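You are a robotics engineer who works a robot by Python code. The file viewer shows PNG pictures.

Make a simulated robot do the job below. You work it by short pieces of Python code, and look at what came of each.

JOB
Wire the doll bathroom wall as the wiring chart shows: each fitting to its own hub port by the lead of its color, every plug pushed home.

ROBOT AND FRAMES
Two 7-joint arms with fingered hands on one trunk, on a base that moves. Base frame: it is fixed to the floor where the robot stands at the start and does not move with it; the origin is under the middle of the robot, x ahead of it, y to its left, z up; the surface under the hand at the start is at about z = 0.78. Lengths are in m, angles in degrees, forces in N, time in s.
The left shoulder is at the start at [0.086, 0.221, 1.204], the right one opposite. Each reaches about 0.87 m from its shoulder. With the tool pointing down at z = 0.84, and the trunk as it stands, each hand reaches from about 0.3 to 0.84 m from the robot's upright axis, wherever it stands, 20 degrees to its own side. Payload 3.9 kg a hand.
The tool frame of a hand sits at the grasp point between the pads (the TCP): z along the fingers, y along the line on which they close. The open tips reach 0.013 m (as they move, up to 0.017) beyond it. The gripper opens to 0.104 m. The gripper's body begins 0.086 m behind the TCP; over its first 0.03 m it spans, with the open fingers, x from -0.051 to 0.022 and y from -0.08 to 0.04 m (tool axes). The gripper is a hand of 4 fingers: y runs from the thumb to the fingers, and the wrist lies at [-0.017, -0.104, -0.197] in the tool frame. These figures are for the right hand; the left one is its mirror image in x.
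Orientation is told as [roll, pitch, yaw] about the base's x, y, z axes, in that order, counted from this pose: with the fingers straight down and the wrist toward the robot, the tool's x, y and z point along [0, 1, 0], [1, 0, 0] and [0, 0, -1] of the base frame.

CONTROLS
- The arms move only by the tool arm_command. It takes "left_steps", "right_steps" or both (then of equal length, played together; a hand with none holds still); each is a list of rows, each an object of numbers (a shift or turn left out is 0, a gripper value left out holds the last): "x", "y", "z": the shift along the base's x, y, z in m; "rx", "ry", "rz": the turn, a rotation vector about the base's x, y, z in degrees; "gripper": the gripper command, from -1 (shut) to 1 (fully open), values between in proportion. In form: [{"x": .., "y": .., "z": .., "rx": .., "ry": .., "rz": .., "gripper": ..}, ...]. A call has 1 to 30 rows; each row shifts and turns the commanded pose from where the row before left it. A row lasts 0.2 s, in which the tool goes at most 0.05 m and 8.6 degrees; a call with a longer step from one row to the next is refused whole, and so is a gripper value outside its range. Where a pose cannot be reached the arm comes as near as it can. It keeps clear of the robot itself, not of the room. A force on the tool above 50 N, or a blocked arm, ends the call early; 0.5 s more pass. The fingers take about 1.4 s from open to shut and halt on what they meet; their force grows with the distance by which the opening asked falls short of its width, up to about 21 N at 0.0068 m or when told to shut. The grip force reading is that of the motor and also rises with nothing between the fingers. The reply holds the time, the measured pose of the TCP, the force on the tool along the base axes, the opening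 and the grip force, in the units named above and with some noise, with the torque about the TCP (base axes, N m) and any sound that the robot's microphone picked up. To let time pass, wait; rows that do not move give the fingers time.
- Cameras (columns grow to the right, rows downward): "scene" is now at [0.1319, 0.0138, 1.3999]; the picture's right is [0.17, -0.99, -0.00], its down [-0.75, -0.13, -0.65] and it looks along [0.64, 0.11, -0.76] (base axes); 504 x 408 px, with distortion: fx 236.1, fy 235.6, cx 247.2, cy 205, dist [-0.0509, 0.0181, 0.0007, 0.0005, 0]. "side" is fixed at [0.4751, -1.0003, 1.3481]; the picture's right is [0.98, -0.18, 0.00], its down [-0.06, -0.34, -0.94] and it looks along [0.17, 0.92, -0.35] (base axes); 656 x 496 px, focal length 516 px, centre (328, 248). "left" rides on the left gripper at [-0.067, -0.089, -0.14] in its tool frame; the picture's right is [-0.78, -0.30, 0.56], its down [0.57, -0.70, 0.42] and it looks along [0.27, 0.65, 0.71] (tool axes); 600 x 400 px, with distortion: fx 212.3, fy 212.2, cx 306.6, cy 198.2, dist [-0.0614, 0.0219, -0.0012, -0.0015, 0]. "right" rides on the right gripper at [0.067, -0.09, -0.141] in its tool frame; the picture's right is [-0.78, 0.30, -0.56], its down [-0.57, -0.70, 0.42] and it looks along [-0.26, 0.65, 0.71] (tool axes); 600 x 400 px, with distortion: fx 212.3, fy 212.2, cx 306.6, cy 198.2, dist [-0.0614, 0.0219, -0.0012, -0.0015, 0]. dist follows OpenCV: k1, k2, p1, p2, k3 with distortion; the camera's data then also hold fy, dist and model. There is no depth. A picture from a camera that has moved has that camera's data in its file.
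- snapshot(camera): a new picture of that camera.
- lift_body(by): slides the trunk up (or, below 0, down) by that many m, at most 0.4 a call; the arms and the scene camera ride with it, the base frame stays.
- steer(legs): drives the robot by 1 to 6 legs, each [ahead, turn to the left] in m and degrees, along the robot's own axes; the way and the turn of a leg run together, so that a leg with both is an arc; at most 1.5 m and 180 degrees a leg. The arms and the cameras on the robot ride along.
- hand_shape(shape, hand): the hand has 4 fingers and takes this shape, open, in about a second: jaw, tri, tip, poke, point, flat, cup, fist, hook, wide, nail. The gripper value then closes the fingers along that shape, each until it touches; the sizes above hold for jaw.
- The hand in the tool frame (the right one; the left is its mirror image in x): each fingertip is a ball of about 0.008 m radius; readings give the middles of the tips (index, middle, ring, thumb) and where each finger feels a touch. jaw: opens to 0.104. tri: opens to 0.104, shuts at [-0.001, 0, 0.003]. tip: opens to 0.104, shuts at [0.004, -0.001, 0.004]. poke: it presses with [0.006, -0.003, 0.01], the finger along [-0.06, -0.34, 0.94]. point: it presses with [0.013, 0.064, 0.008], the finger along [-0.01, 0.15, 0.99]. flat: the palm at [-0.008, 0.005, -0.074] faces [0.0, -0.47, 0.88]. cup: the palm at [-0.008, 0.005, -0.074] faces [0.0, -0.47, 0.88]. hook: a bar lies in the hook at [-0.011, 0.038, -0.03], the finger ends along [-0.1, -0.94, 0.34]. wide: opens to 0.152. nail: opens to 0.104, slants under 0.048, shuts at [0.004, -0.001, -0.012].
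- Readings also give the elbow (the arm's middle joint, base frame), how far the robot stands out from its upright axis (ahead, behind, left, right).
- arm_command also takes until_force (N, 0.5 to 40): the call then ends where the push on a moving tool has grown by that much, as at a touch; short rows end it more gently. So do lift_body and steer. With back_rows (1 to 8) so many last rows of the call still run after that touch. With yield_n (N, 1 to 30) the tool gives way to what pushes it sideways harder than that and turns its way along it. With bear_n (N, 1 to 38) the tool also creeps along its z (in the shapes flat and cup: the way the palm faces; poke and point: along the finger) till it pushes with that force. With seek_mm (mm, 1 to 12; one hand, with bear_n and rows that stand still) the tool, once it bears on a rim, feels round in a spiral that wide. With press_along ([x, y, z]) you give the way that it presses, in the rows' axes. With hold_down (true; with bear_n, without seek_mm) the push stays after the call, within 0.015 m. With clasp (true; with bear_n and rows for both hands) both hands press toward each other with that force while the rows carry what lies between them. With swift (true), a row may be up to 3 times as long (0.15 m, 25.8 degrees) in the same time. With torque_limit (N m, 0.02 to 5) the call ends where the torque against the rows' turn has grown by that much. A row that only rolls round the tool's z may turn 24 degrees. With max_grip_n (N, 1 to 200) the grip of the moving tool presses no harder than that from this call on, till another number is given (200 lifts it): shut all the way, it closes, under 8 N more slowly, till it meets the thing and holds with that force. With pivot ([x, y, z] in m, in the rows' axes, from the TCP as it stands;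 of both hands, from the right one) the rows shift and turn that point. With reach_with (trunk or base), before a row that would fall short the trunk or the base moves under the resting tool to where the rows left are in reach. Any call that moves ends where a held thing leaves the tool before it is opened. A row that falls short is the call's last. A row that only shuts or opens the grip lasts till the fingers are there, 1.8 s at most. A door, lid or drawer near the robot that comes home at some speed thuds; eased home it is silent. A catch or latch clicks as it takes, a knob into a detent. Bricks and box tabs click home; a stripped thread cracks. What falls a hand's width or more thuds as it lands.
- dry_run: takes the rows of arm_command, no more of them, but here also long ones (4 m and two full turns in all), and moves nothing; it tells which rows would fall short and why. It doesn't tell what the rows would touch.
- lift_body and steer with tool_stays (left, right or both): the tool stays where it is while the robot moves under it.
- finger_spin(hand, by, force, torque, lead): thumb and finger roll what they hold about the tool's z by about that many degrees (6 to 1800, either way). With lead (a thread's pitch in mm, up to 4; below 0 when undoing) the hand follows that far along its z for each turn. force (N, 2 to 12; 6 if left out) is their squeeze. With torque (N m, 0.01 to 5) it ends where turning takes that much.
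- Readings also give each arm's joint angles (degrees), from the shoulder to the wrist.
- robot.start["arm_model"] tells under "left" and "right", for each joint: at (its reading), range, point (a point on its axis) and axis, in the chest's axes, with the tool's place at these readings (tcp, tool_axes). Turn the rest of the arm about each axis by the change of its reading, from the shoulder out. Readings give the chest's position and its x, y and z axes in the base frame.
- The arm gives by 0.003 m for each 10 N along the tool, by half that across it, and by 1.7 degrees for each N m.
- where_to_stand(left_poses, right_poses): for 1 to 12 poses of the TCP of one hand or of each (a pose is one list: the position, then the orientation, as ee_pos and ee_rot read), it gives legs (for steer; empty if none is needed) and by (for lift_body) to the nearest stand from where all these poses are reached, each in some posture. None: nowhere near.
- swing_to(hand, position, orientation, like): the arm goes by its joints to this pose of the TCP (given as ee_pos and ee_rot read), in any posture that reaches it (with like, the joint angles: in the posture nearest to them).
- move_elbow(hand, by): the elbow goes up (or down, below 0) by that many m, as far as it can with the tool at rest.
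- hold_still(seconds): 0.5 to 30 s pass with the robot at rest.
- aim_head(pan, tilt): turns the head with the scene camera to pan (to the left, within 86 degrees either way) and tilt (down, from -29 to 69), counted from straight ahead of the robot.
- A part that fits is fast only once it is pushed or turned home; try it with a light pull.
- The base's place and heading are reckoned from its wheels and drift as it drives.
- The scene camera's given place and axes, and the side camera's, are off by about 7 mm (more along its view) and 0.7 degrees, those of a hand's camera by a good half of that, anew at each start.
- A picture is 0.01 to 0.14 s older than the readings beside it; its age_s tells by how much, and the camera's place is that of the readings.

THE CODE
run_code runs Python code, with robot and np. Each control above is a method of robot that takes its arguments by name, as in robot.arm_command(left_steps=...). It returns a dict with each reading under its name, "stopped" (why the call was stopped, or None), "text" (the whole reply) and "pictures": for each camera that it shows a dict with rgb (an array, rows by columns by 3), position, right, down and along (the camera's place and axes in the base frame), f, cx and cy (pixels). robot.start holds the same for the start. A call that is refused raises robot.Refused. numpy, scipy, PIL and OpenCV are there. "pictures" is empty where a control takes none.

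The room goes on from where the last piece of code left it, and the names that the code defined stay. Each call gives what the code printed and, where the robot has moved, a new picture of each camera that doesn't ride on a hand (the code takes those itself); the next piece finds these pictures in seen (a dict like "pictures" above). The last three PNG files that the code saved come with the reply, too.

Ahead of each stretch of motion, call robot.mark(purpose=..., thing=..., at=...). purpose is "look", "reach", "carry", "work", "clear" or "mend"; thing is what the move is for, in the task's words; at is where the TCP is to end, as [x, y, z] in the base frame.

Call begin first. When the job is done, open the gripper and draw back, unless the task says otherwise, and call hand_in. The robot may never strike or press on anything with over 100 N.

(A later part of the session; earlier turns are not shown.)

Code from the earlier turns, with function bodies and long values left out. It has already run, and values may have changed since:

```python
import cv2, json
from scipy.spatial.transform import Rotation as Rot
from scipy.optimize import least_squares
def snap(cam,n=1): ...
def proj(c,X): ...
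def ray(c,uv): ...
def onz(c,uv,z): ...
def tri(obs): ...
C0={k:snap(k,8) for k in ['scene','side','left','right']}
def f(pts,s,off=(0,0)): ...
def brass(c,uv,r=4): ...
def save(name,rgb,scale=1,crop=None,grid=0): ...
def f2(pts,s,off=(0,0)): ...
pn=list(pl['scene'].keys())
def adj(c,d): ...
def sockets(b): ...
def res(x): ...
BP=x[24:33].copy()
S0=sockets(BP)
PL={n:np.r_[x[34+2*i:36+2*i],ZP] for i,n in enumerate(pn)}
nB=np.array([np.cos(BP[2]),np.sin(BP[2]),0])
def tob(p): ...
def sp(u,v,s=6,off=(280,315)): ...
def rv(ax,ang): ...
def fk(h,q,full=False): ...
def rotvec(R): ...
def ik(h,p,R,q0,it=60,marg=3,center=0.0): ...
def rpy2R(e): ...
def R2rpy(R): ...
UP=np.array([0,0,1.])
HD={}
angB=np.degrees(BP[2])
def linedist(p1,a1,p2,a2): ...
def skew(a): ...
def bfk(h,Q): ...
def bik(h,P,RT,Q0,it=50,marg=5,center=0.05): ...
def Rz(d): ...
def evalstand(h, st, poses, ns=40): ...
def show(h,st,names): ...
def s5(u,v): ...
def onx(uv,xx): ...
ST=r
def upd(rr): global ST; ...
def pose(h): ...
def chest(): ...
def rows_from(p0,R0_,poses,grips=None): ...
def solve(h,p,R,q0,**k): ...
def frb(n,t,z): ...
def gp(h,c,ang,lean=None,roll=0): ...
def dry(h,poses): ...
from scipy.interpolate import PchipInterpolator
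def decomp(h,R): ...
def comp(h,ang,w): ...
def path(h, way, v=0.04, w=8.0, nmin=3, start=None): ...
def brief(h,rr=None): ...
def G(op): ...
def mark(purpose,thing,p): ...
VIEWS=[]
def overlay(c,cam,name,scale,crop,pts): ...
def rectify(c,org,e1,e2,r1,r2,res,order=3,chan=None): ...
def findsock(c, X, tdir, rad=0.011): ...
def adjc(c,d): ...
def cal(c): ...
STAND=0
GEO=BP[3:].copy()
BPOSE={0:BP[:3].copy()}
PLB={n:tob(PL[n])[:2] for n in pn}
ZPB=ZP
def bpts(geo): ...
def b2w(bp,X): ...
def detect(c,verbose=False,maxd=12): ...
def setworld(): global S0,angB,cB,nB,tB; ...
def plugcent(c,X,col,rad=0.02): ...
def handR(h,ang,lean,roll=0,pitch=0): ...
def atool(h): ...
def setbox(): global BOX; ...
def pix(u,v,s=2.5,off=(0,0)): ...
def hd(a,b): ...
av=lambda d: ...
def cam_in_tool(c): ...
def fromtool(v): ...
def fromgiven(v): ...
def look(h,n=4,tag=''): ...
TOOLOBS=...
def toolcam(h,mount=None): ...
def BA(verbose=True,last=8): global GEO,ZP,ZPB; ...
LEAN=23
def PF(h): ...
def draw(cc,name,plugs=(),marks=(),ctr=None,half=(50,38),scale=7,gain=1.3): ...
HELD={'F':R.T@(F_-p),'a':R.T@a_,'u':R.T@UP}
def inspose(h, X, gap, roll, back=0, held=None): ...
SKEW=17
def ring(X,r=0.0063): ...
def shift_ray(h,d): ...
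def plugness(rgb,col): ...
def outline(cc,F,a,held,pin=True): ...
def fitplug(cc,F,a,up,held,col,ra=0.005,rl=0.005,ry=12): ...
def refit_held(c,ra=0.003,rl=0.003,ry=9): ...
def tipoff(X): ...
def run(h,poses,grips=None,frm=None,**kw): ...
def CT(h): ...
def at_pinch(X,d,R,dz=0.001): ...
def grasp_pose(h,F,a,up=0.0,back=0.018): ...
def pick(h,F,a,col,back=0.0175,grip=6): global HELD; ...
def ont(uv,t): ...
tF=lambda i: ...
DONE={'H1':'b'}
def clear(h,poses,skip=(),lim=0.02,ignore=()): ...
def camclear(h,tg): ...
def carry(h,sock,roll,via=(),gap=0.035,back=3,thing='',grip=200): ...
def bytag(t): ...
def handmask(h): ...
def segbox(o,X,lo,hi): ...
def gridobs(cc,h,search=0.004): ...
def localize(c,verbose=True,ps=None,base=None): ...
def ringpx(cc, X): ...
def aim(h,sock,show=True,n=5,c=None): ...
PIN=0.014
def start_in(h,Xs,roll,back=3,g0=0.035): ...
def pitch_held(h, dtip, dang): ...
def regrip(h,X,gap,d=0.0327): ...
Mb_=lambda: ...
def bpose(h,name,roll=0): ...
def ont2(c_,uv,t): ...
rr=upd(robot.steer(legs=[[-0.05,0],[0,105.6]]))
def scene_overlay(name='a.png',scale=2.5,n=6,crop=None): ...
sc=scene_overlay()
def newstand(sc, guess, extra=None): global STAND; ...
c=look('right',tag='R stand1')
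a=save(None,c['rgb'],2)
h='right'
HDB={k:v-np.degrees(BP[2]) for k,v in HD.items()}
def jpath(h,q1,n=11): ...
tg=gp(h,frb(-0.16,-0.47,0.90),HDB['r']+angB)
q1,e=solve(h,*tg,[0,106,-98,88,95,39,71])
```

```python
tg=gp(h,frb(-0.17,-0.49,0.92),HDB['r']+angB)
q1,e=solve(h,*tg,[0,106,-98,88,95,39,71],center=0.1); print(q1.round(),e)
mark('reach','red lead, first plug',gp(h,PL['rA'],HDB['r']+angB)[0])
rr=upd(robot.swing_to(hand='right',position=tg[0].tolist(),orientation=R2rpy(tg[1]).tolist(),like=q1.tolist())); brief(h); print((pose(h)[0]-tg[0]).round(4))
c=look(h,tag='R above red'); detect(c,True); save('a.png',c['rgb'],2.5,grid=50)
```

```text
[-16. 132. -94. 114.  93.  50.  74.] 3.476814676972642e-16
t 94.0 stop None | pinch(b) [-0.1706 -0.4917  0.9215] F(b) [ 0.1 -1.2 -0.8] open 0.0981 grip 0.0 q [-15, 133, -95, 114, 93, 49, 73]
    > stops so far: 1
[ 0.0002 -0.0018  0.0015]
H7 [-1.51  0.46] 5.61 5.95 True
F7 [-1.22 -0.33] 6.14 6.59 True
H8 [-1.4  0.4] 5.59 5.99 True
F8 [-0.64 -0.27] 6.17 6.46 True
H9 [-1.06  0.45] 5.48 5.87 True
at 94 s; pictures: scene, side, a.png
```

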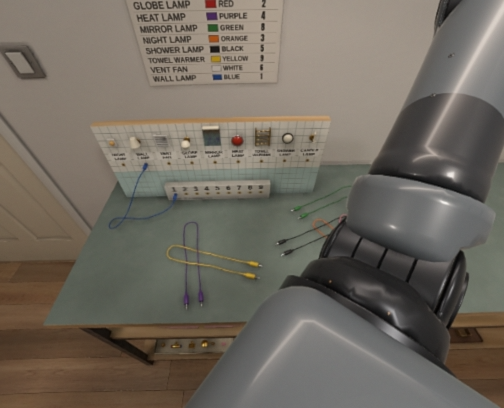

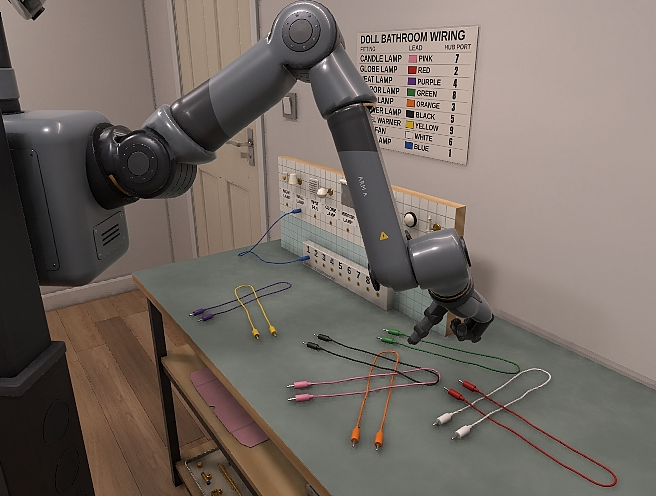

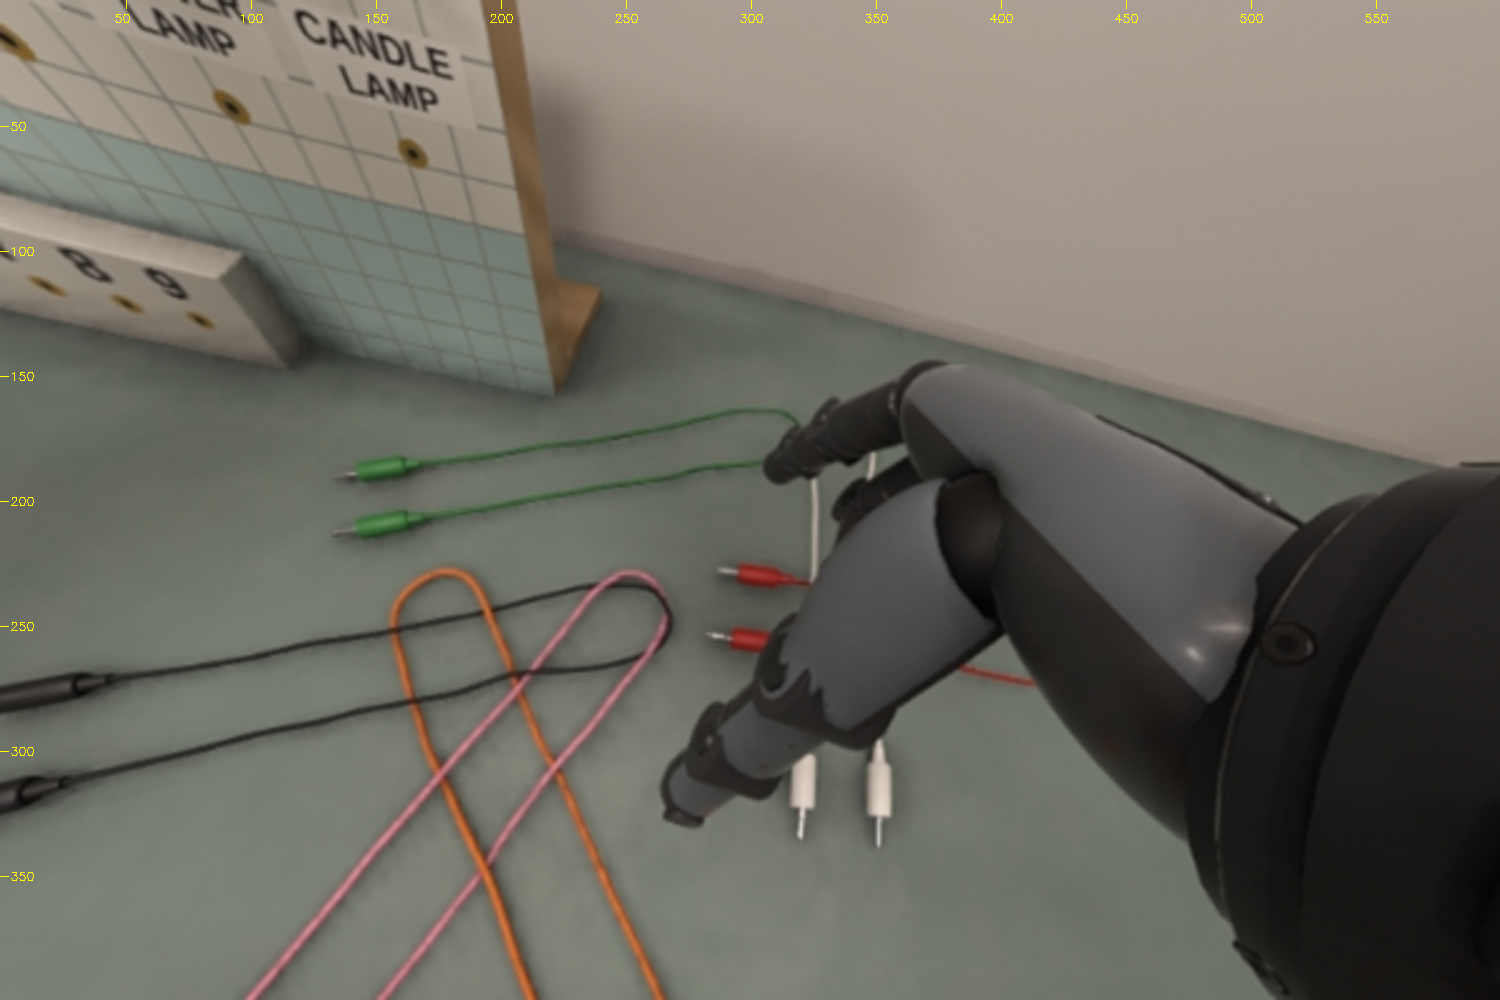

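```python
c['obs'].update({n:(np.array(uv),0.4) for n,uv in f2(dict(gA=(382,468),gB=(383,523),rA=(758,575),wA=(803,782),wB=(879,789)),2.5).items()})
BA(last=4)
cc=cal(c)
FA,aA,s_,x_=fitplug(cc,PL['rA']+av(HDB['r']+angB)*0.012,av(HDB['r']+angB),UP,False,'r'); print(s_,x_.round(2))
FB,aB,s_,x_=fitplug(cc,PL['rB']+av(HDB['r']+angB)*0.012,av(HDB['r']+angB),UP,True,'r'); print(s_,x_.round(2))
draw(cc,'b.png',[(FA,aA,False),(FB,aB,True)],ctr=(305,243),half=(35,25),scale=8)
sdc=cal(C0['side'])
def Bz(u,v): return tob(onz(sdc,(u,v),0.782))[:2] if False else (Rz(-np.degrees(BPOSE[0][2]))@(onz(sdc,(u,v),0.782)-[*BPOSE[0][:2],0]))[:2]
for k,pl_,uv in [('r','r',(613,483.5)),('w','w',(547,371)),('o','o',(389,350.5)),('g','g',(517,369)),('k','k',(436,381)),('p','p',(439.5,375)),('y','y',(243,285)),('u','u',(291,284))]:
    m=(PLB[k+'A']+PLB[k+'B'])/2; d=np.linalg.norm(Bz(*uv)-m); print(k,round(d,3),'face to face',round(2*(d+0.012)+0.02,3))
```

```text
scene [3.31 5.8  3.56] [ 0.03 -0.27  0.41] sd [1.65 2.18 1.49]
side [ 0.25 -1.3  -8.38] [-0.06 -0.04  0.31] sd [2.4  1.57 2.74]
left [ -0.95   2.8  -10.36] [ 0.71 -0.07 -0.06] sd [0.45 0.48 0.73]
right [1.87 3.39 0.45] [ 0.24  0.09 -0.31] sd [1.24 1.26 1.03]
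geo [929.1, 76.13, 23.8, -0.11, 811.03, 38.12] zp 785.97 sd [0.6  0.14 0.13 0.13 0.54 0.07 0.46]
board [0.765  0.2242] 23.797 [0.73 0.68 2.  ]
('bB hover', 10, 1.1, 0.21, [0.8, 0.9, 0.1])
('scene0', 22, 0.2, 0.44, [0.0, 0.0, 0.0])
('R stand1', 2, 0.21, 0.24, [0.1, -0.2, 0.2])
('R above red', 10, 0.37, 0.44, [0.4, 0.4, -0.5])
0.2649557394690292 [-1.39  0.81 -0.38]
0.2098847016801729 [-1.84  0.26  0.56]
r 0.271 face to face 0.586
w 0.267 face to face 0.579
o 0.268 face to face 0.58
g 0.263 face to face 0.569
k 0.263 face to face 0.571
p 0.266 face to face 0.575
y 0.268 face to face 0.58
u 0.264 face to face 0.572
at 94 s; pictures: b.png
```

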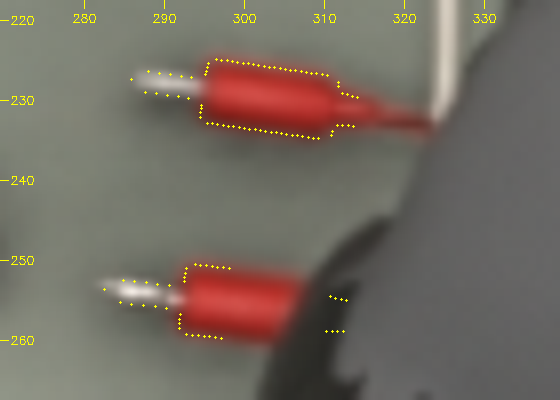

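```python
def go(h,ps,grips=None,**kw):
    # free-air move, refused if the dry run falls short
    if len(ps)<=30: t=dry(h,ps)
    else: t=dry(h,ps[1::2])
    if not t.startswith('every row'): print('NOT RUN:',t[:400]); raise RuntimeError('reach')
    return run(h,ps,grips,**kw)
def sweep_rows(h,FA,aA,FB,via=(),push=0.016):
    global SKEW
    hb=hd(0*aA,aA); side=av(hb+(90 if h=='right' else -90)); assert (FB-FA)@side>0.02
    SKEW=7; Rs=handR(h,hb,LEAN); SKEW=17
    gap=(FA+FB)/2-aA*0.012; gap[2]=0.7946; B=gap-Rs@np.array([0,-0.0425,-0.001])
    ps=path(h,list(via)+[(B+UP*0.028,Rs),(B,Rs)]); gr=[G(0.066)]+[None]*(len(ps)-1)
    ps+=[(B+side*push*s,Rs) for s in (0.4,0.8,1)]; gr+=[G(0.076),G(0.086),G(0.09)]
    hov=grasp_pose(h,FA,aA,0.019); e=ps[-1]; w=rotvec(hov[1]@Rs.T)
    for s,sr in ((0.1,0),(0.4,0.2),(0.7,0.55),(0.9,0.85),(1,1)): ps.append((e[0]+(hov[0]-e[0])*s+UP*0.003*np.sin(np.pi*s),Rot.from_rotvec(w*sr).as_matrix()@Rs)); gr.append(G(0.021))
    return ps,gr
def hover_fit(h,F,a,col,ra=0.008,ry=18,half=(45,30),full=False):
    c=look(h,tag='hover '+col); cc=cal(c)
    F_,a_,s_,x_=fitplug(cc,np.r_[F[:2],0.786],a,UP,False,col,ra,ra,ry); print('plug fit',round(s_,2),x_.round(1),'face(b)',tob(F_).round(4),'heading(b)',round(hd(0*a_,a_)-angB,1))
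    draw(cc,'b.png',[(F_,a_,False)],ctr=(315,245) if h=='left' else (298,245),half=half,scale=6); detect(c)
    if full: save('a.png',c['rgb'],1.5,grid=50)
    return c,F_,a_
ps,gr=sweep_rows(h,FA,aA,FB); print(len(ps),clear(h,ps))
mark('reach','red lead, first plug',grasp_pose(h,FA,aA)[0])
go(h,ps,gr); print(ST['right_fingertips'])
c,F_,a_=hover_fit(h,FA,aA,'r',half=(60,75))
```

```text
14 {'table': (16, 'thb')}
t 97.2 stop None | pinch(b) [-0.105  -0.5099  0.8068] F(b) [-0.2  0.2 -0.5] open 0.0243 grip 5.6 q [-12, 109, -89, 88, 92, 41, 76]
    > right joints allow a turn about the tool's z of: [130.0, -60.0]
    > stops so far: 1
[[0.0088, 0.0181, -0.0121], [-0.0108, -0.0034, -0.0464], [-0.0302, -0.0076, -0.0541], [0.0008, -0.022, -0.0123]]
plug fit 0.23 [ 1.   2.2 -1.4] face(b) [-0.1078 -0.4925  0.786 ] heading(b) 91.5
at 97 s; pictures: scene, side, b.png
```

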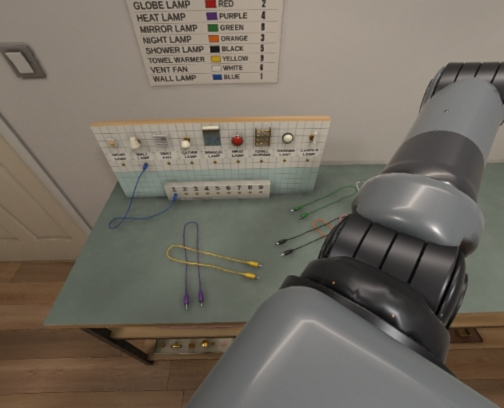

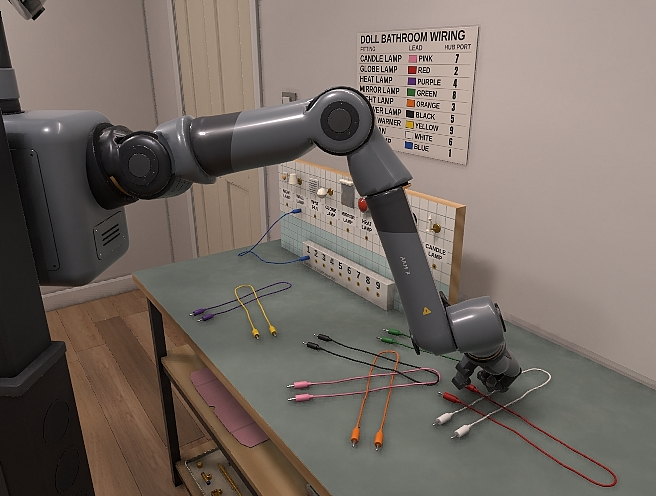

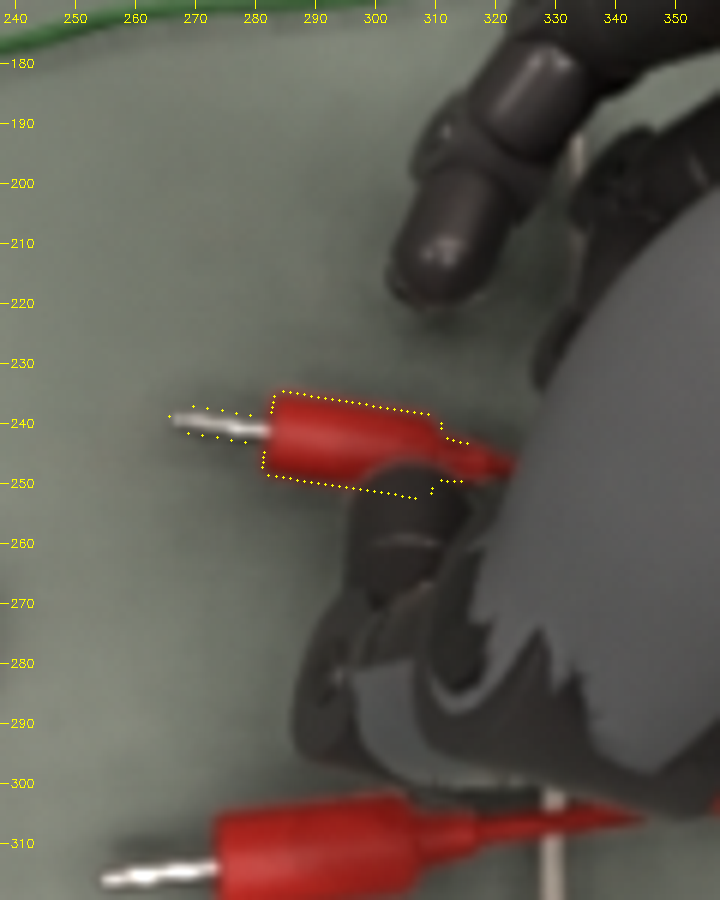

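```python
TOOLOBS+=[('right',np.array([0.0088,0.0181,-0.0121]),np.array([311.3,212.0]),1.3),('right',np.array([0.0008,-0.022,-0.0123]),np.array([305.5,256.3]),1.3)]
print([ (proj(toolcam(hh),X)[0]-uv).round(1) for hh,X,uv,sg in TOOLOBS],list(c['obs']))
c['obs']['rA']=(proj(cal(c),F_-a_*0.012)[0],0.5)
BA(last=3)
print([ (proj(toolcam(hh),X)[0]-uv).round(1) for hh,X,uv,sg in TOOLOBS])
F_,a_,s_,x_=fitplug(cal(c),F_,a_,UP,False,'r'); print(x_.round(1))
FB=onz(cal(c),(273.7,314),0.786); aB=av(hd(onz(cal(c),(306,310),0.786),onz(cal(c),(255,316),0.786))); print('red B',tob(FB),hd(0*aB,aB)-angB)
c,F_,a_=pick(h,F_,a_,'r'); print(ST['right_fingertips'])
draw(cal(c),'b.png',[(F_,a_,True)],ctr=(298,234),half=(40,25),scale=7);
```

```text
[array([-0.8, -0.7]), array([0.8, 0.1]), array([-0.9, -2.3]), array([-2.4, -0. ])] []
scene [2.65 6.02 4.16] [ 0.02 -0.24  0.44] sd [1.6  2.17 1.18]
side [-0.68 -1.34 -6.94] [-0.06 -0.02  0.33] sd [2.16 1.56 2.04]
left [ -1.04   2.95 -10.12] [ 0.71 -0.05 -0.04] sd [0.45 0.47 0.66]
right [0.85 2.49 0.43] [ 0.17  0.1  -0.31] sd [0.7  0.76 0.93]
geo [928.89, 76.06, 23.8, -0.09, 810.94, 38.08] zp 785.96 sd [0.55 0.1  0.13 0.12 0.53 0.05 0.45]
board [0.7645 0.2242] 23.753 [0.61 0.58 1.69]
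('R stand1', 2, 0.31, 0.1, [0.3, -0.2, 0.3])
('R above red', 10, 0.44, 0.5, [-0.2, -0.1, -0.8])
('hover r', 1, 1.43, 0.58, [0.9, 0.7, 0.4])
[array([-0.8, -0.8]), array([ 0.9, -0. ]), array([ 0.2, -1.5]), array([-1.1,  1. ])]
[ 1.1 -0.5  0. ]
red B [-0.16152469 -0.49521142  0.786     ] 103.79243817156528
t 98.2 stop None | pinch(b) [-0.1051 -0.5095  0.7907] F(b) [0.3 0.5 1. ] open 0.0213 grip 0.1 q [-12, 107, -88, 88, 96, 39, 73]
    > right joints allow a turn about the tool's z of: [40.0, -60.0]
    > stops so far: 1
t 99.4 stop None | pinch(b) [-0.1052 -0.5105  0.79  ] F(b) [1.3 0.8 3.2] open 0.0208 grip 0.0 q [-12, 106, -88, 88, 96, 39, 73]
    > left_mean force: [-0.01, 0.11, 0.06]
    > right_mean force: [0.36, 0.68, 1.6]
    > right_touch: [[0.0043, 0.0206, -0.0052], -, -, -]
    > right joints allow a turn about the tool's z of: [40.0, -60.0]
    > stops so far: 1
t 100.6 stop None | pinch(b) [-0.1056 -0.5092  0.7871] F(b) [0.8 0.6 1.1] open 0.0091 grip 5.1 q [-12, 106, -88, 88, 96, 39, 73]
    > right_touch: [[0.0054, 0.0062, -0.0102], -, -, [0.0005, -0.0065, -0.0109]]
    > right joints allow a turn about the tool's z of: [40.0, -60.0]
    > stops so far: 1
held fit 0.27 [0.37 0.58 2.46] F [ 0.0182 -0.0077 -0.0017] a [ 0.868 -0.313  0.385] tip px [267.1 231.4]
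[[0.0082, 0.0088, -0.0132], [-0.0109, -0.0031, -0.0469], [-0.0304, -0.0077, -0.0555], [0.0013, -0.0142, -0.0134]]
at 101 s; pictures: scene, side, b.png
```

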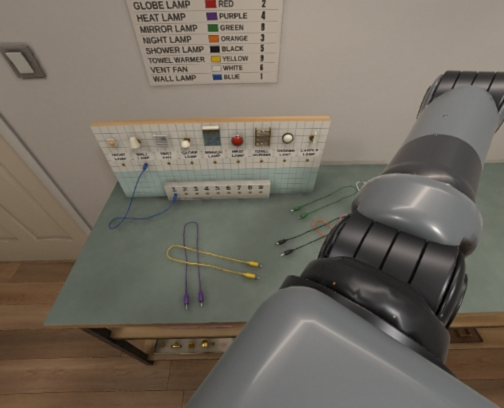

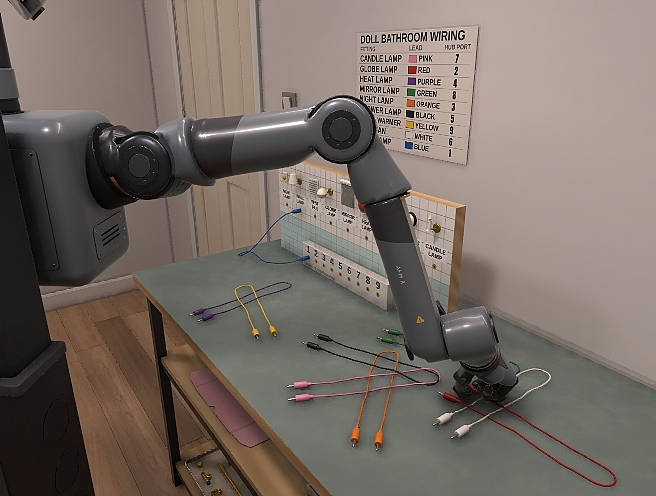

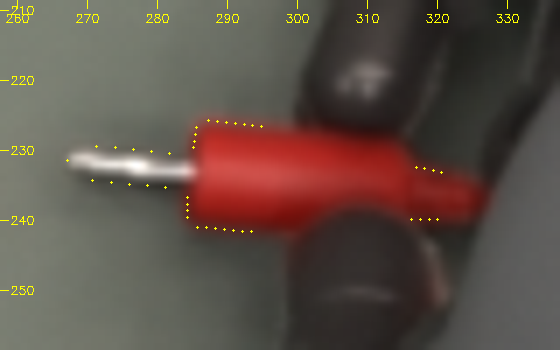

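```python
pitch_held(h,-0.0024,0)
def carry(h,sock,roll,via=(),gap=0.022,back=3,thing='',grip=200,lead=0.04,drop=0.012,run_=True):
    p,R=pose(h)
    tg=inspose(h,S0[sock],gap,roll,back); t0=inspose(h,S0[sock]+UP*(drop if sock[0]=='H' else 0),gap+lead,roll,back)
    lift=[(p+UP*0.007,R),(p+UP*0.02,R)]
    ps=lift+path(h,list(via)+[t0,tg],start=lift[-1]); print(len(ps),'path',clear(h,ps[2:]),'| in',clear(h,[inspose(h,S0[sock],0.006,roll,back)]))
    if not run_: print(dry(h,ps if len(ps)<=30 else ps[1::2])[:300]); return ps
    mark('carry',thing,inspose(h,S0[sock],0,roll,back)[0])
    go(h,ps,max_grip_n=grip); return tg
via=[gp(h,frb(-0.16,-0.36,0.86),80+angB),gp(h,frb(-0.17,-0.1,0.87),40+angB)]
for roll in (20,24,28): carry(h,'H2',roll,via,gap=0.04,run_=False)
```

```text
22 path {'table': (10, 'iDIP'), 'plugH1': (19, 'tIP')} | in {'table': (11, 'iDIP'), 'board': (9, 'cam2'), 'hub': (10, 'tIP'), 'vent': (4, 'cam2'), 'plugH1': (7, 'tIP')}
right hand would fall short: row 9, 10, 11, 12, 13, 14, 15, 16, 17, 18, 19, 20 (row 9: joint 2, 5 at its end (1 is at the shoulder); short by 0.036 m and 5.0 degrees; another posture of the arm reaches the last pose; with reach_with the robot looks for a place from which the rows are in reach)
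right
22 path {'table': (8, 'iDIP')} | in {'table': (8, 'iDIP'), 'board': (9, 'cam2'), 'hub': (10, 'tIP'), 'vent': (13, 'cam2'), 'globe': (15, 'cam2'), 'plugH1': (10, 'tIP')}
right hand would fall short: row 9, 10, 11, 12, 13, 14, 15, 16, 17, 18, 19, 20 (row 9: joint 2, 5 at its end (1 is at the shoulder); short by 0.039 m and 5.0 degrees; another posture of the arm reaches the last pose; with reach_with the robot looks for a place from which the rows are in reach)
right
23 path {'table': (6, 'iDIP'), 'globe': (15, 'cam2')} | in {'table': (6, 'iDIP'), 'board': (9, 'cam2'), 'hub': (10, 'tIP'), 'globe': (5, 'cam2'), 'plugH1': (12, 'tIP')}
right hand would fall short: row 9, 10, 11, 12, 13, 14, 15, 16, 17, 18, 19, 20, 21 (row 9: joint 2, 5 at its end (1 is at the shoulder); short by 0.03 m and 4.0 degrees; another posture of the arm reaches the last pose; with reach_with the robot looks for a place from which the rows are in reach)
ri
at 101 s; pictures: scene, side
```

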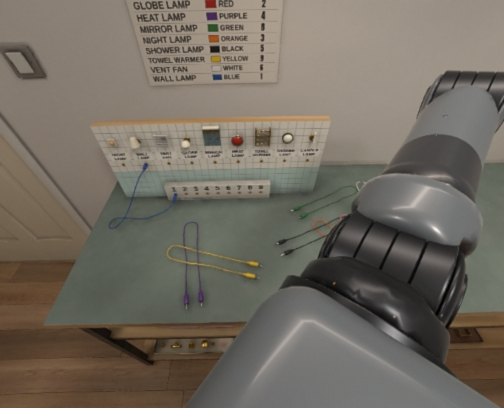

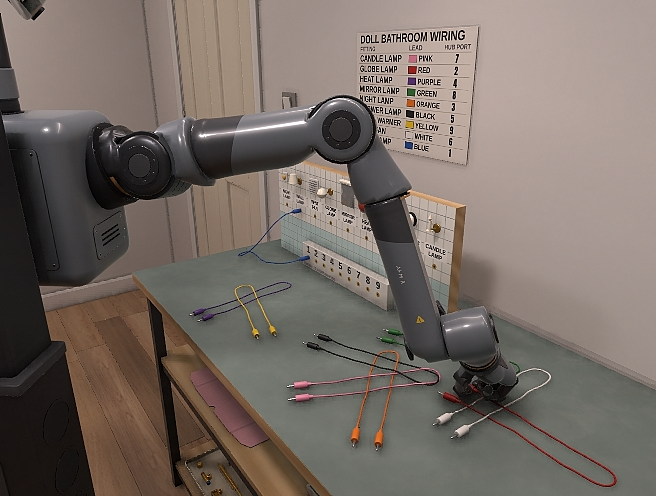

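```python
def path(h,way,v=0.04,w=8.0,nmin=3,start=None):
    pts=[start or pose(h)]+list(way)
    X=np.array([np.r_[p+R@CT(h),decomp(h,R)[0],np.degrees(decomp(h,R)[1])] for p,R in pts])
    X[:,3]=np.degrees(np.unwrap(np.radians(X[:,3])))
    d=np.maximum(np.maximum(np.linalg.norm(np.diff(X[:,:3],axis=0),axis=1)/v,np.linalg.norm(np.diff(X[:,3:],axis=0),axis=1)/w),1e-3)
    u=np.r_[0,np.cumsum(d)]; sp_=PchipInterpolator(u,X)
    uu=np.linspace(0,u[-1],400); Y=sp_(uu)
    ds=np.maximum(np.linalg.norm(np.diff(Y[:,:3],axis=0),axis=1)/v,np.linalg.norm(np.diff(Y[:,3:],axis=0),axis=1)/w)+1e-9
    s=np.r_[0,np.cumsum(ds)]; n=max(nmin,int(np.ceil(s[-1]+1.4)))
    while True:
        wt=np.ones(n)
        if n>=3: wt[0]=0.55; wt[-1]=0.35
        if n>=5: wt[-2]=0.75
        ss=np.cumsum(wt)/wt.sum()*s[-1]; Z=sp_(np.interp(ss,s,uu)); out=[]
        for z in Z:
            R=comp(h,z[3],np.radians(z[4:])); out.append((z[:3]-R@CT(h),R))
        rows=rows_from(*pts[0],out)
        if all(np.linalg.norm([q['x'],q['y'],q['z']])<0.0495 and np.linalg.norm([q['rx'],q['ry'],q['rz']])<8.55 for q in rows): return out
        n+=1
def thin(ps): return ps if len(ps)<=30 else [ps[int(round(i))] for i in np.linspace(0,len(ps)-1,30)]
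def go(h,ps,grips=None,**kw):
    t=dry(h,thin(ps))
    if not t.startswith('every row'): print('NOT RUN:',t[:400]); raise RuntimeError('reach')
    return run(h,ps,grips,**kw)
def simq(h,ps,every=4):
    q=np.array(ST[h+'_joint angles']); o,Rc=chest()
    for i,(p,R) in enumerate(ps):
        q,e=solve(h,p,R,q,it=14,center=0.03,marg=2)
        if i%every==every-1 or i==len(ps)-1:
            Ps=fk(h,q,True)[2]; print(i,q.round().astype(int).tolist(),round(e,3),'el',tob(Rc@Ps[3]+o).round(2),'wr',tob(Rc@Ps[5]+o).round(2))
def carry(h,sock,roll,via=(),gap=0.022,back=3,thing='',grip=200,lead=0.04,drop=0.012,run_=True):
    p,R=pose(h)
    tg=inspose(h,S0[sock],gap,roll,back); t0=inspose(h,S0[sock]+UP*(drop if sock[0]=='H' else 0),gap+lead,roll,back)
    lift=[(p+UP*0.007,R),(p+UP*0.02,R)]
    ps=lift+path(h,list(via)+[t0,tg],start=lift[-1]); print(len(ps),'path',clear(h,ps[2:]),'| in',clear(h,[inspose(h,S0[sock],0.006,roll,back)]))
    if not run_: print(dry(h,thin(ps))[:260]); return ps
    mark('carry',thing,inspose(h,S0[sock],0,roll,back)[0])
    go(h,ps,max_grip_n=grip); return tg
via=[gp(h,frb(-0.19,-0.40,0.87),165+angB),gp(h,frb(-0.27,-0.18,0.88),245+angB),gp(h,frb(-0.2,0.04,0.86),320+angB,roll=10)]
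ps=carry(h,'H2',24,via,gap=0.04,run_=False); simq(h,ps)
```

```text
39 path {'table': (8, 'iDIP')} | in {'table': (8, 'iDIP'), 'board': (9, 'cam2'), 'hub': (10, 'tIP'), 'vent': (13, 'cam2'), 'globe': (15, 'cam2'), 'plugH1': (10, 'tIP')}
every row is in reach
right fingertips at the last pose, as now bent (base frame): [[0.649, 0.284, 0.807], [0.621, 0.278, 0.836], [0.601, 0.279, 0.84], [0.64, 0.303, 0.817]]
3 [-15, 111, -88, 91, 85, 46, 73] 0.0 el [-0.32 -0.4   1.27] wr [-0.21 -0.58  1.  ]
7 [-17, 116, -88, 91, 63, 59, 65] 0.0 el [-0.32 -0.39  1.3 ] wr [-0.18 -0.57  1.03]
11 [-15, 121, -84, 94, 40, 62, 55] 0.0 el [-0.32 -0.38  1.32] wr [-0.15 -0.51  1.04]
15 [-10, 127, -75, 104, 14, 57, 52] 0.0 el [-0.33 -0.36  1.34] wr [-0.14 -0.4   1.05]
19 [-6, 123, -57, 108, -19, 57, 66] 0.0 el [-0.32 -0.36  1.33] wr [-0.15 -0.24  1.05]
23 [9, 95, -40, 98, -61, 83, 83] 0.0 el [-0.28 -0.37  1.2 ] wr [-0.15 -0.09  1.05]
27 [42, 75, -60, 88, -80, 97, 73] 0.0 el [-0.24 -0.27  1.16] wr [-0.17  0.05  1.05]
31 [64, 64, -81, 79, -88, 94, 51] 0.0 el [-0.23 -0.18  1.17] wr [-0.21  0.14  1.05]
35 [69, 64, -89, 80, -97, 78, 28] 0.0 el [-0.23 -0.17  1.19] wr [-0.21  0.14  1.03]
38 [67, 59, -88, 63, -96, 72, 11] 0.0 el [-0.24 -0.15  1.17] wr [-0.15  0.14  1.01]
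at 101 s; pictures: scene, side
```

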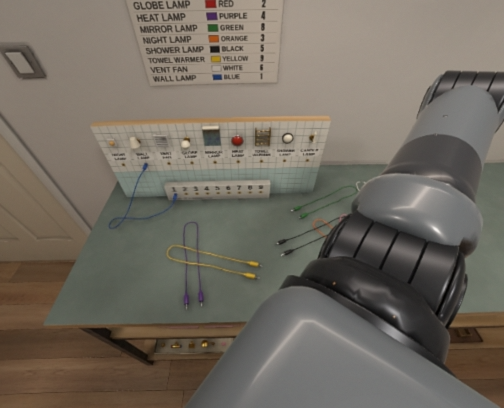

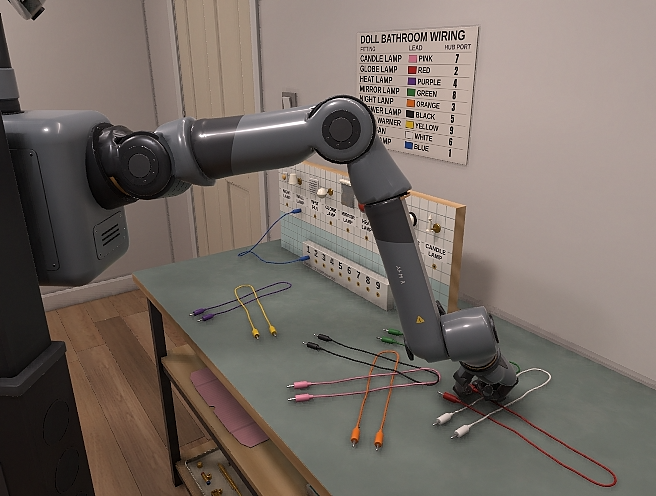

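```python
tg=carry(h,'H2',24,via,gap=0.04,thing='red plug to hub port 2')
print(ST['right_fingertips'])
c,Xs=aim(h,'H2'); save('a.png',c['rgb'],1.5,grid=50)
```

```text
39 path {'table': (8, 'iDIP')} | in {'table': (8, 'iDIP'), 'board': (9, 'cam2'), 'hub': (10, 'tIP'), 'vent': (13, 'cam2'), 'globe': (15, 'cam2'), 'plugH1': (10, 'tIP')}
t 109.5 stop None | pinch(b) [-0.082   0.1117  0.8118] F(b) [-0.8  0.1  0.3] open 0.0033 grip 9.6 q [52, 56, -61, 64, -114, 82, 9]
    > right_touch: [[0.0057, 0.0033, -0.0105], -, -, [0.0021, -0.0072, -0.0104]]
    > right joints allow a turn about the tool's z of: [360.0, -120.0]
    > stops so far: 1
[[0.0078, 0.0068, -0.0122], [-0.011, -0.0018, -0.058], [-0.0302, -0.0047, -0.064], [-0.0004, -0.0117, -0.0124]]
held fit 0.22 [-0.14 -0.18 -1.43] F [ 0.0187 -0.0086 -0.0038] a [ 0.877 -0.29   0.384] tip px [267.3 230.8]
loc ['H2', 'H3', 'H4'] lines 58 inl 55 shift(b) [ 1.18 -0.95  0.06] rot [-0.05 -0.08  0.09] res 0.31
tip - socket [-24.98  -2.33   0.97] axis [-1.4  2.6] ring off (np.float64(0.19), np.float64(-0.37))
at 110 s; pictures: scene, side, b.png, a.png
```

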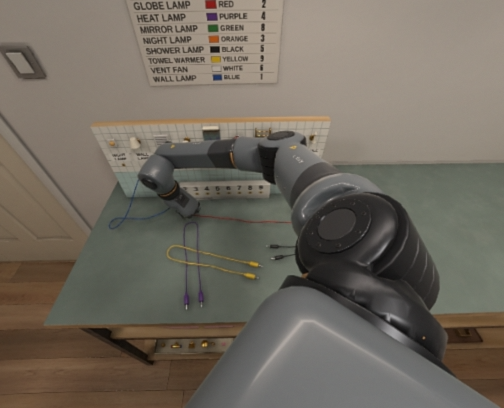

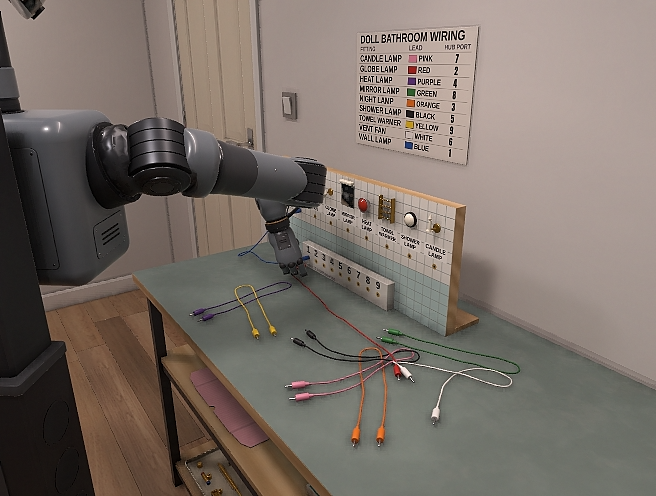

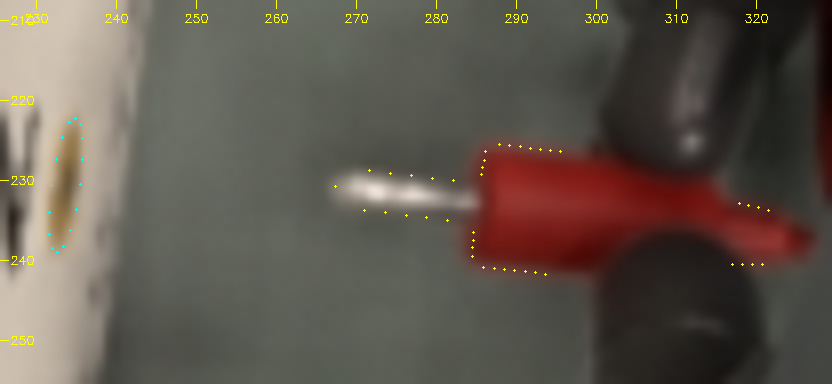

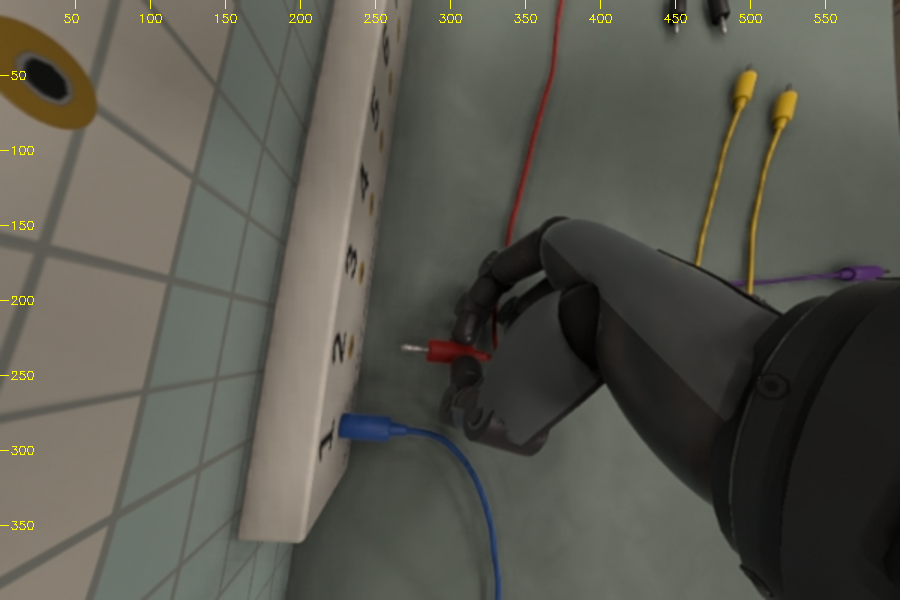

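```python
def near(h,sock,Xs,roll,back=3,gap=0.019):
    tg=inspose(h,Xs,gap,roll,back); p,R=pose(h); w=rotvec(tg[1]@R.T); d=tg[0]-p; dn=nB*(d@nB)
    run(h,[(p+(d-dn)*sl+dn*s,Rot.from_rotvec(w*sl).as_matrix()@R) for s,sl in ((0.35,0.7),(0.75,1),(1,1))])
    return aim(h,sock)
mark('work','red plug into hub port 2',inspose(h,Xs,0,24,3)[0])
c,Xs=near(h,'H2',Xs,24)
```

```text
t 111.3 stop None | pinch(b) [-0.0625  0.1145  0.8099] F(b) [-0.4 -0.2  0.7] open 0.0044 grip 9.5 q [53, 55, -61, 59, -115, 80, 4]
    > right_touch: [[0.0065, 0.0027, -0.0116], -, -, [0.0023, -0.0075, -0.0111]]
    > right joints allow a turn about the tool's z of: [360.0, -120.0]
    > stops so far: 1
held fit 0.22 [-0.16 -0.06 -0.16] F [ 0.0186 -0.0085 -0.0039] a [ 0.878 -0.288  0.384] tip px [267.6 230.7]
loc ['F3'] lines 65 inl 59 shift(b) [ 1.97 -1.94  0.07] rot [ 0.06 -0.03 -0.06] res 0.58
tip - socket [-5.06 -0.19 -0.68] axis [-0.4  3.2] ring off (np.float64(-0.94), np.float64(0.74))
at 111 s; pictures: scene, side, b.png
```

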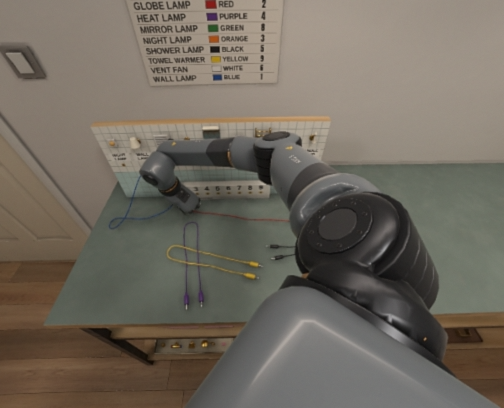

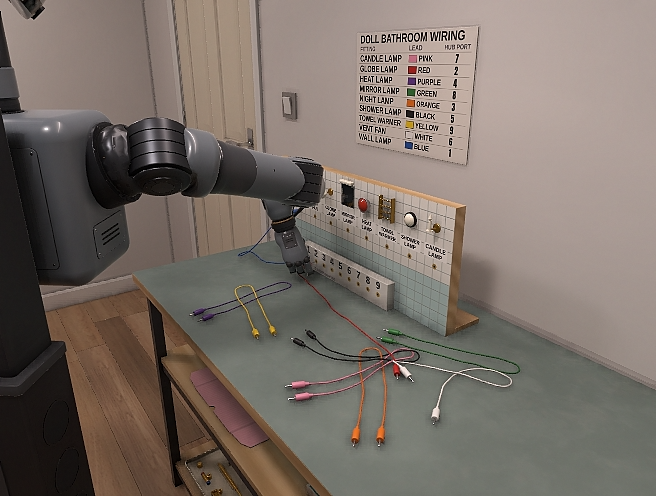

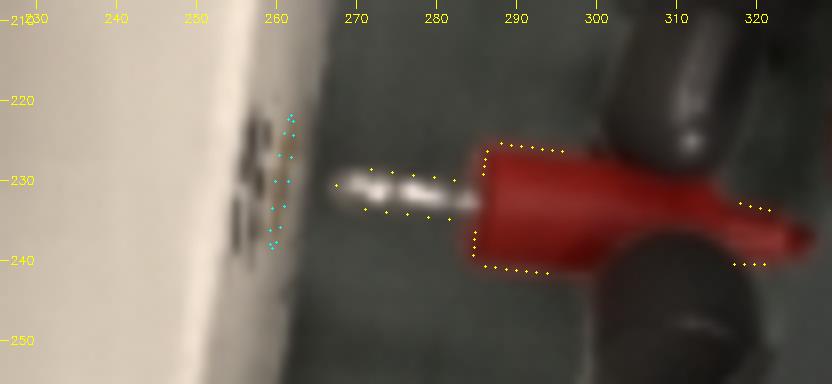

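```python
def start_in(h,sock,Xs,roll,back=3,g0=0.019):
    gs=[g for g in (0.020,0.0165,0.015,0.013,0.011,0.009,0.007,0.005) if g<g0-0.0005]
    run(h,[inspose(h,Xs,g,roll,back) for g in gs],until_force=3.5); d=tipoff(Xs); print('by reading',d)
    c=look(h,3,tag=sock+' touch'); F_,a_=refit_held(c); c['obs']={}; m_,c2=localize(c,False); Xs2=m_(S0[sock])
    off=(F_+a_*PIN-Xs2)@Mb_().T*1e3; print('by picture',off.round(2))
    draw(cal(c),'b.png',[(F_,a_,True)],[ring(Xs2)],ctr=(325,232) if h=='left' else (286,232),half=(40,20),scale=7,gain=1.5)
    return off,Xs2
def deeper(h,f=6.0):
    p,R=pose(h); run(h,[(p+nB*d,R) for d in (0.002,0.004,0.006,0.008,0.010)],until_force=f)
def gap_now(h,sock,tag=''):
    c=look(h,3,tag=sock+tag); c['obs']={}; m_,c2=localize(c,False); Xs=m_(S0[sock]); cc=cal(c)
    F_,a_,s_,x_=fitplug(cc,Xs-nB*0.005,nB,c['tool'][1]@HELD['u'],True,HELD['col'],0.008,0.002,6); g=-(F_-Xs)@nB
    print('gap mm',round(g*1e3,1),'fit',round(s_,2),x_.round(1))
    return g,Xs,draw(cc,None,[(F_,a_,True)],[ring(Xs)],ctr=(325,232) if h=='left' else (286,232),half=(40,20),scale=7,gain=1.5)
off,Xs=start_in(h,'H2',Xs,24)
if off[0]>1.3:
    deeper(h); g,Xs,im=gap_now(h,'H2'); save('c.png',im)
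```

```text
t 113.2 stop stopped in row 6 (right hand): the force on the tool changed by as much as was asked; the commanded pose now lies on the row's line, as far along as the tool got | pinch(b) [-0.0536  0.1144  0.8105] F(b) [-1.   0.5  0.3] open 0.0042 grip 14.7 q [53, 54, -61, 57, -114, 80, 2]
    > right_touch: [[0.0064, 0.0025, -0.0103], -, -, [0.0017, -0.0069, -0.0099]]
    > right joints allow a turn about the tool's z of: [360.0, -120.0]
    > stops so far: 1
    > stopped in row 6 (right hand): the force on the tool changed by as much as was asked; the commanded pose now lies on the row's line, as far along as the tool got
by reading [ 3.87 -0.17 -0.33]
held fit 0.22 [-0.65 -0.18  0.28] F [ 0.018  -0.0082 -0.0041] a [ 0.876 -0.292  0.384] tip px [268.4 230.6]
by picture [ 2.11 -0.01  0.23]
t 114.5 stop stopped in row 4 (right hand): the force on the tool changed by as much as was asked; the commanded pose now lies on the row's line, as far along as the tool got | pinch(b) [-0.0528  0.1145  0.8113] F(b) [-1.7  0.  -0.5] open 0.0043 grip 20.2 q [53, 54, -61, 57, -114, 80, 2]
    > right_touch: [[0.0058, 0.0033, -0.0092], -, -, [0.0021, -0.0076, -0.0104]]
    > right joints allow a turn about the tool's z of: [360.0, -120.0]
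    > stops so far: 1
    > stopped in row 4 (right hand): the force on the tool changed by as much as was asked; the commanded pose now lies on the row's line, as far along as the tool got
gap mm 10.7 fit 0.22 [-5.7 -0.3  0.4]
at 115 s; pictures: scene, side, b.png, c.png
```

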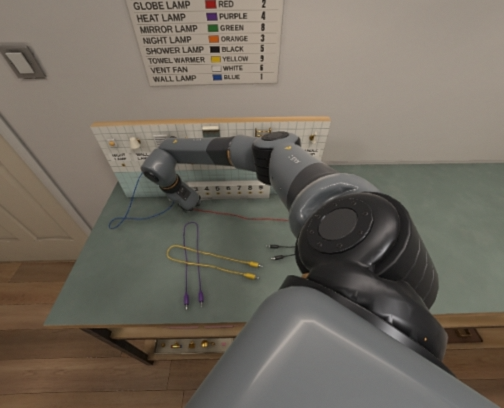

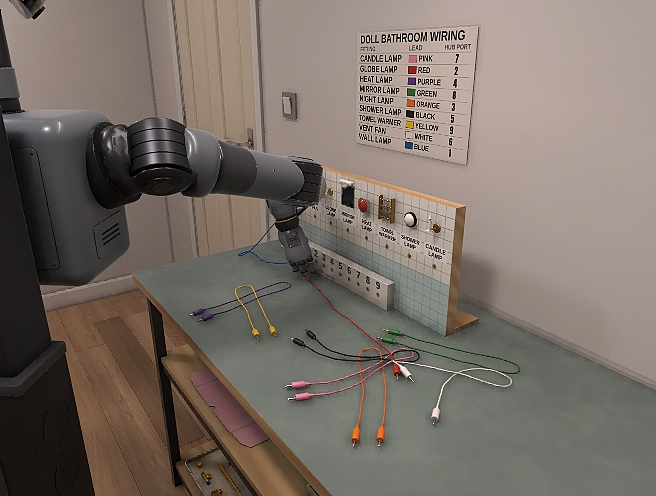

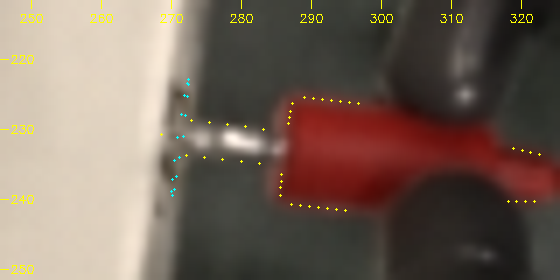

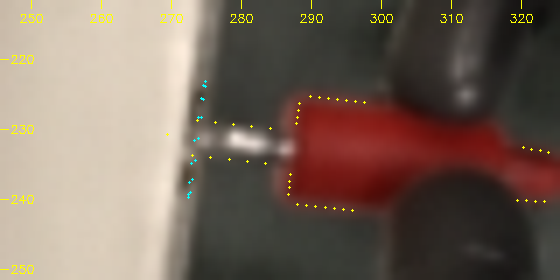

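```python
def deeper(h,f=12.0):
    p,R=pose(h); run(h,[(p+nB*d,R) for d in (0.003,0.006,0.008,0.010,0.012,0.014)],until_force=f)
deeper(h); g,Xs,im=gap_now(h,'H2'); save('c.png',im)
```

```text
t 116.1 stop stopped in row 6 (right hand): the force on the tool changed by as much as was asked; the commanded pose now lies on the row's line, as far along as the tool got | pinch(b) [-0.0496  0.1135  0.8121] F(b) [-1.8  0.1  1.9] open 0.0042 grip 21.0 q [53, 54, -61, 56, -114, 80, 2]
    > right_touch: [[0.0058, 0.0029, -0.0101], -, -, [0.0016, -0.0059, -0.0094]]
    > right joints allow a turn about the tool's z of: [360.0, -120.0]
    > stops so far: 1
    > stopped in row 6 (right hand): the force on the tool changed by as much as was asked; the commanded pose now lies on the row's line, as far along as the tool got
gap mm 8.1 fit 0.22 [-3.1 -0.1  0.8]
at 116 s; pictures: scene, side, c.png
```

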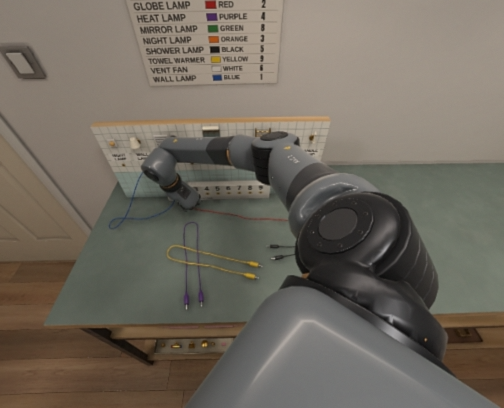

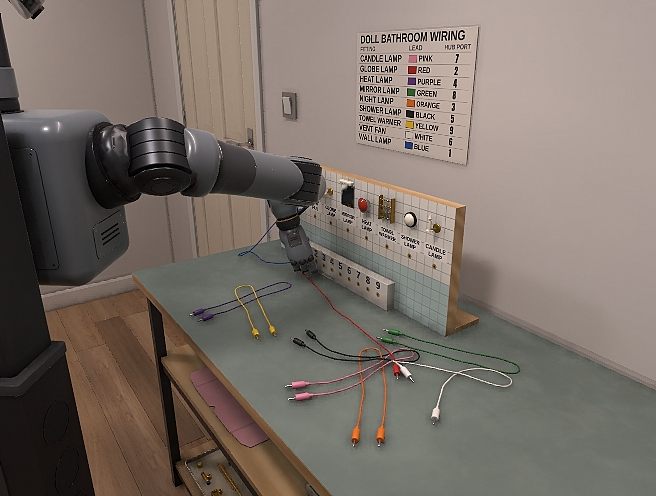

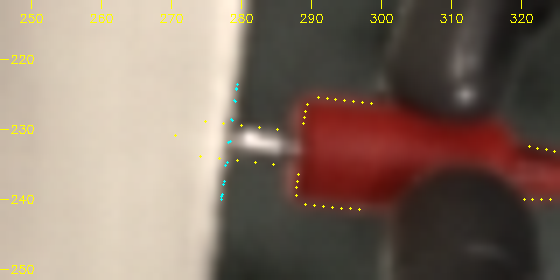

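```python
def home(h,f=19,dist=0.020):
    p,R=pose(h); ps=[(p+nB*d,R) for d in np.arange(0.003,dist+1e-4,0.0025)]
    rr=run(h,ps,until_force=f); return rr,(None if rr['stopped'] else ps[-1])
regrip(h,Xs,g)
rr,last=home(h,17)
g,Xs,im=gap_now(h,'H2',' home'); save('c.png',im)
```

```text
t 120.0 stop None | pinch(b) [-0.0651  0.1149  0.8102] F(b) [-2.1 -0.6  0.1] open 0.0001 grip 20.8 q [53, 55, -61, 60, -114, 80, 5]
    > right_touch: [[0.0063, -0.0043, -0.0096], -, -, -]
    > right joints allow a turn about the tool's z of: [360.0, -120.0]
    > stops so far: 1
t 121.7 stop stopped in row 6 (right hand): the force on the tool changed by as much as was asked; the commanded pose now lies on the row's line, as far along as the tool got | pinch(b) [-0.0654  0.113   0.8103] F(b) [-4.6 -2.8 -0.2] open 0.0001 grip 21.6 q [53, 55, -62, 59, -114, 80, 4]
    > right_touch: [[0.0069, -0.0062, -0.0117], -, -, -]
    > right joints allow a turn about the tool's z of: [360.0, -120.0]
    > stops so far: 1
    > stopped in row 6 (right hand): the force on the tool changed by as much as was asked; the commanded pose now lies on the row's line, as far along as the tool got
gap mm 6.8 fit 0.24 [-1.8  1.  -4.3]
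at 122 s; pictures: scene, side, c.png
```

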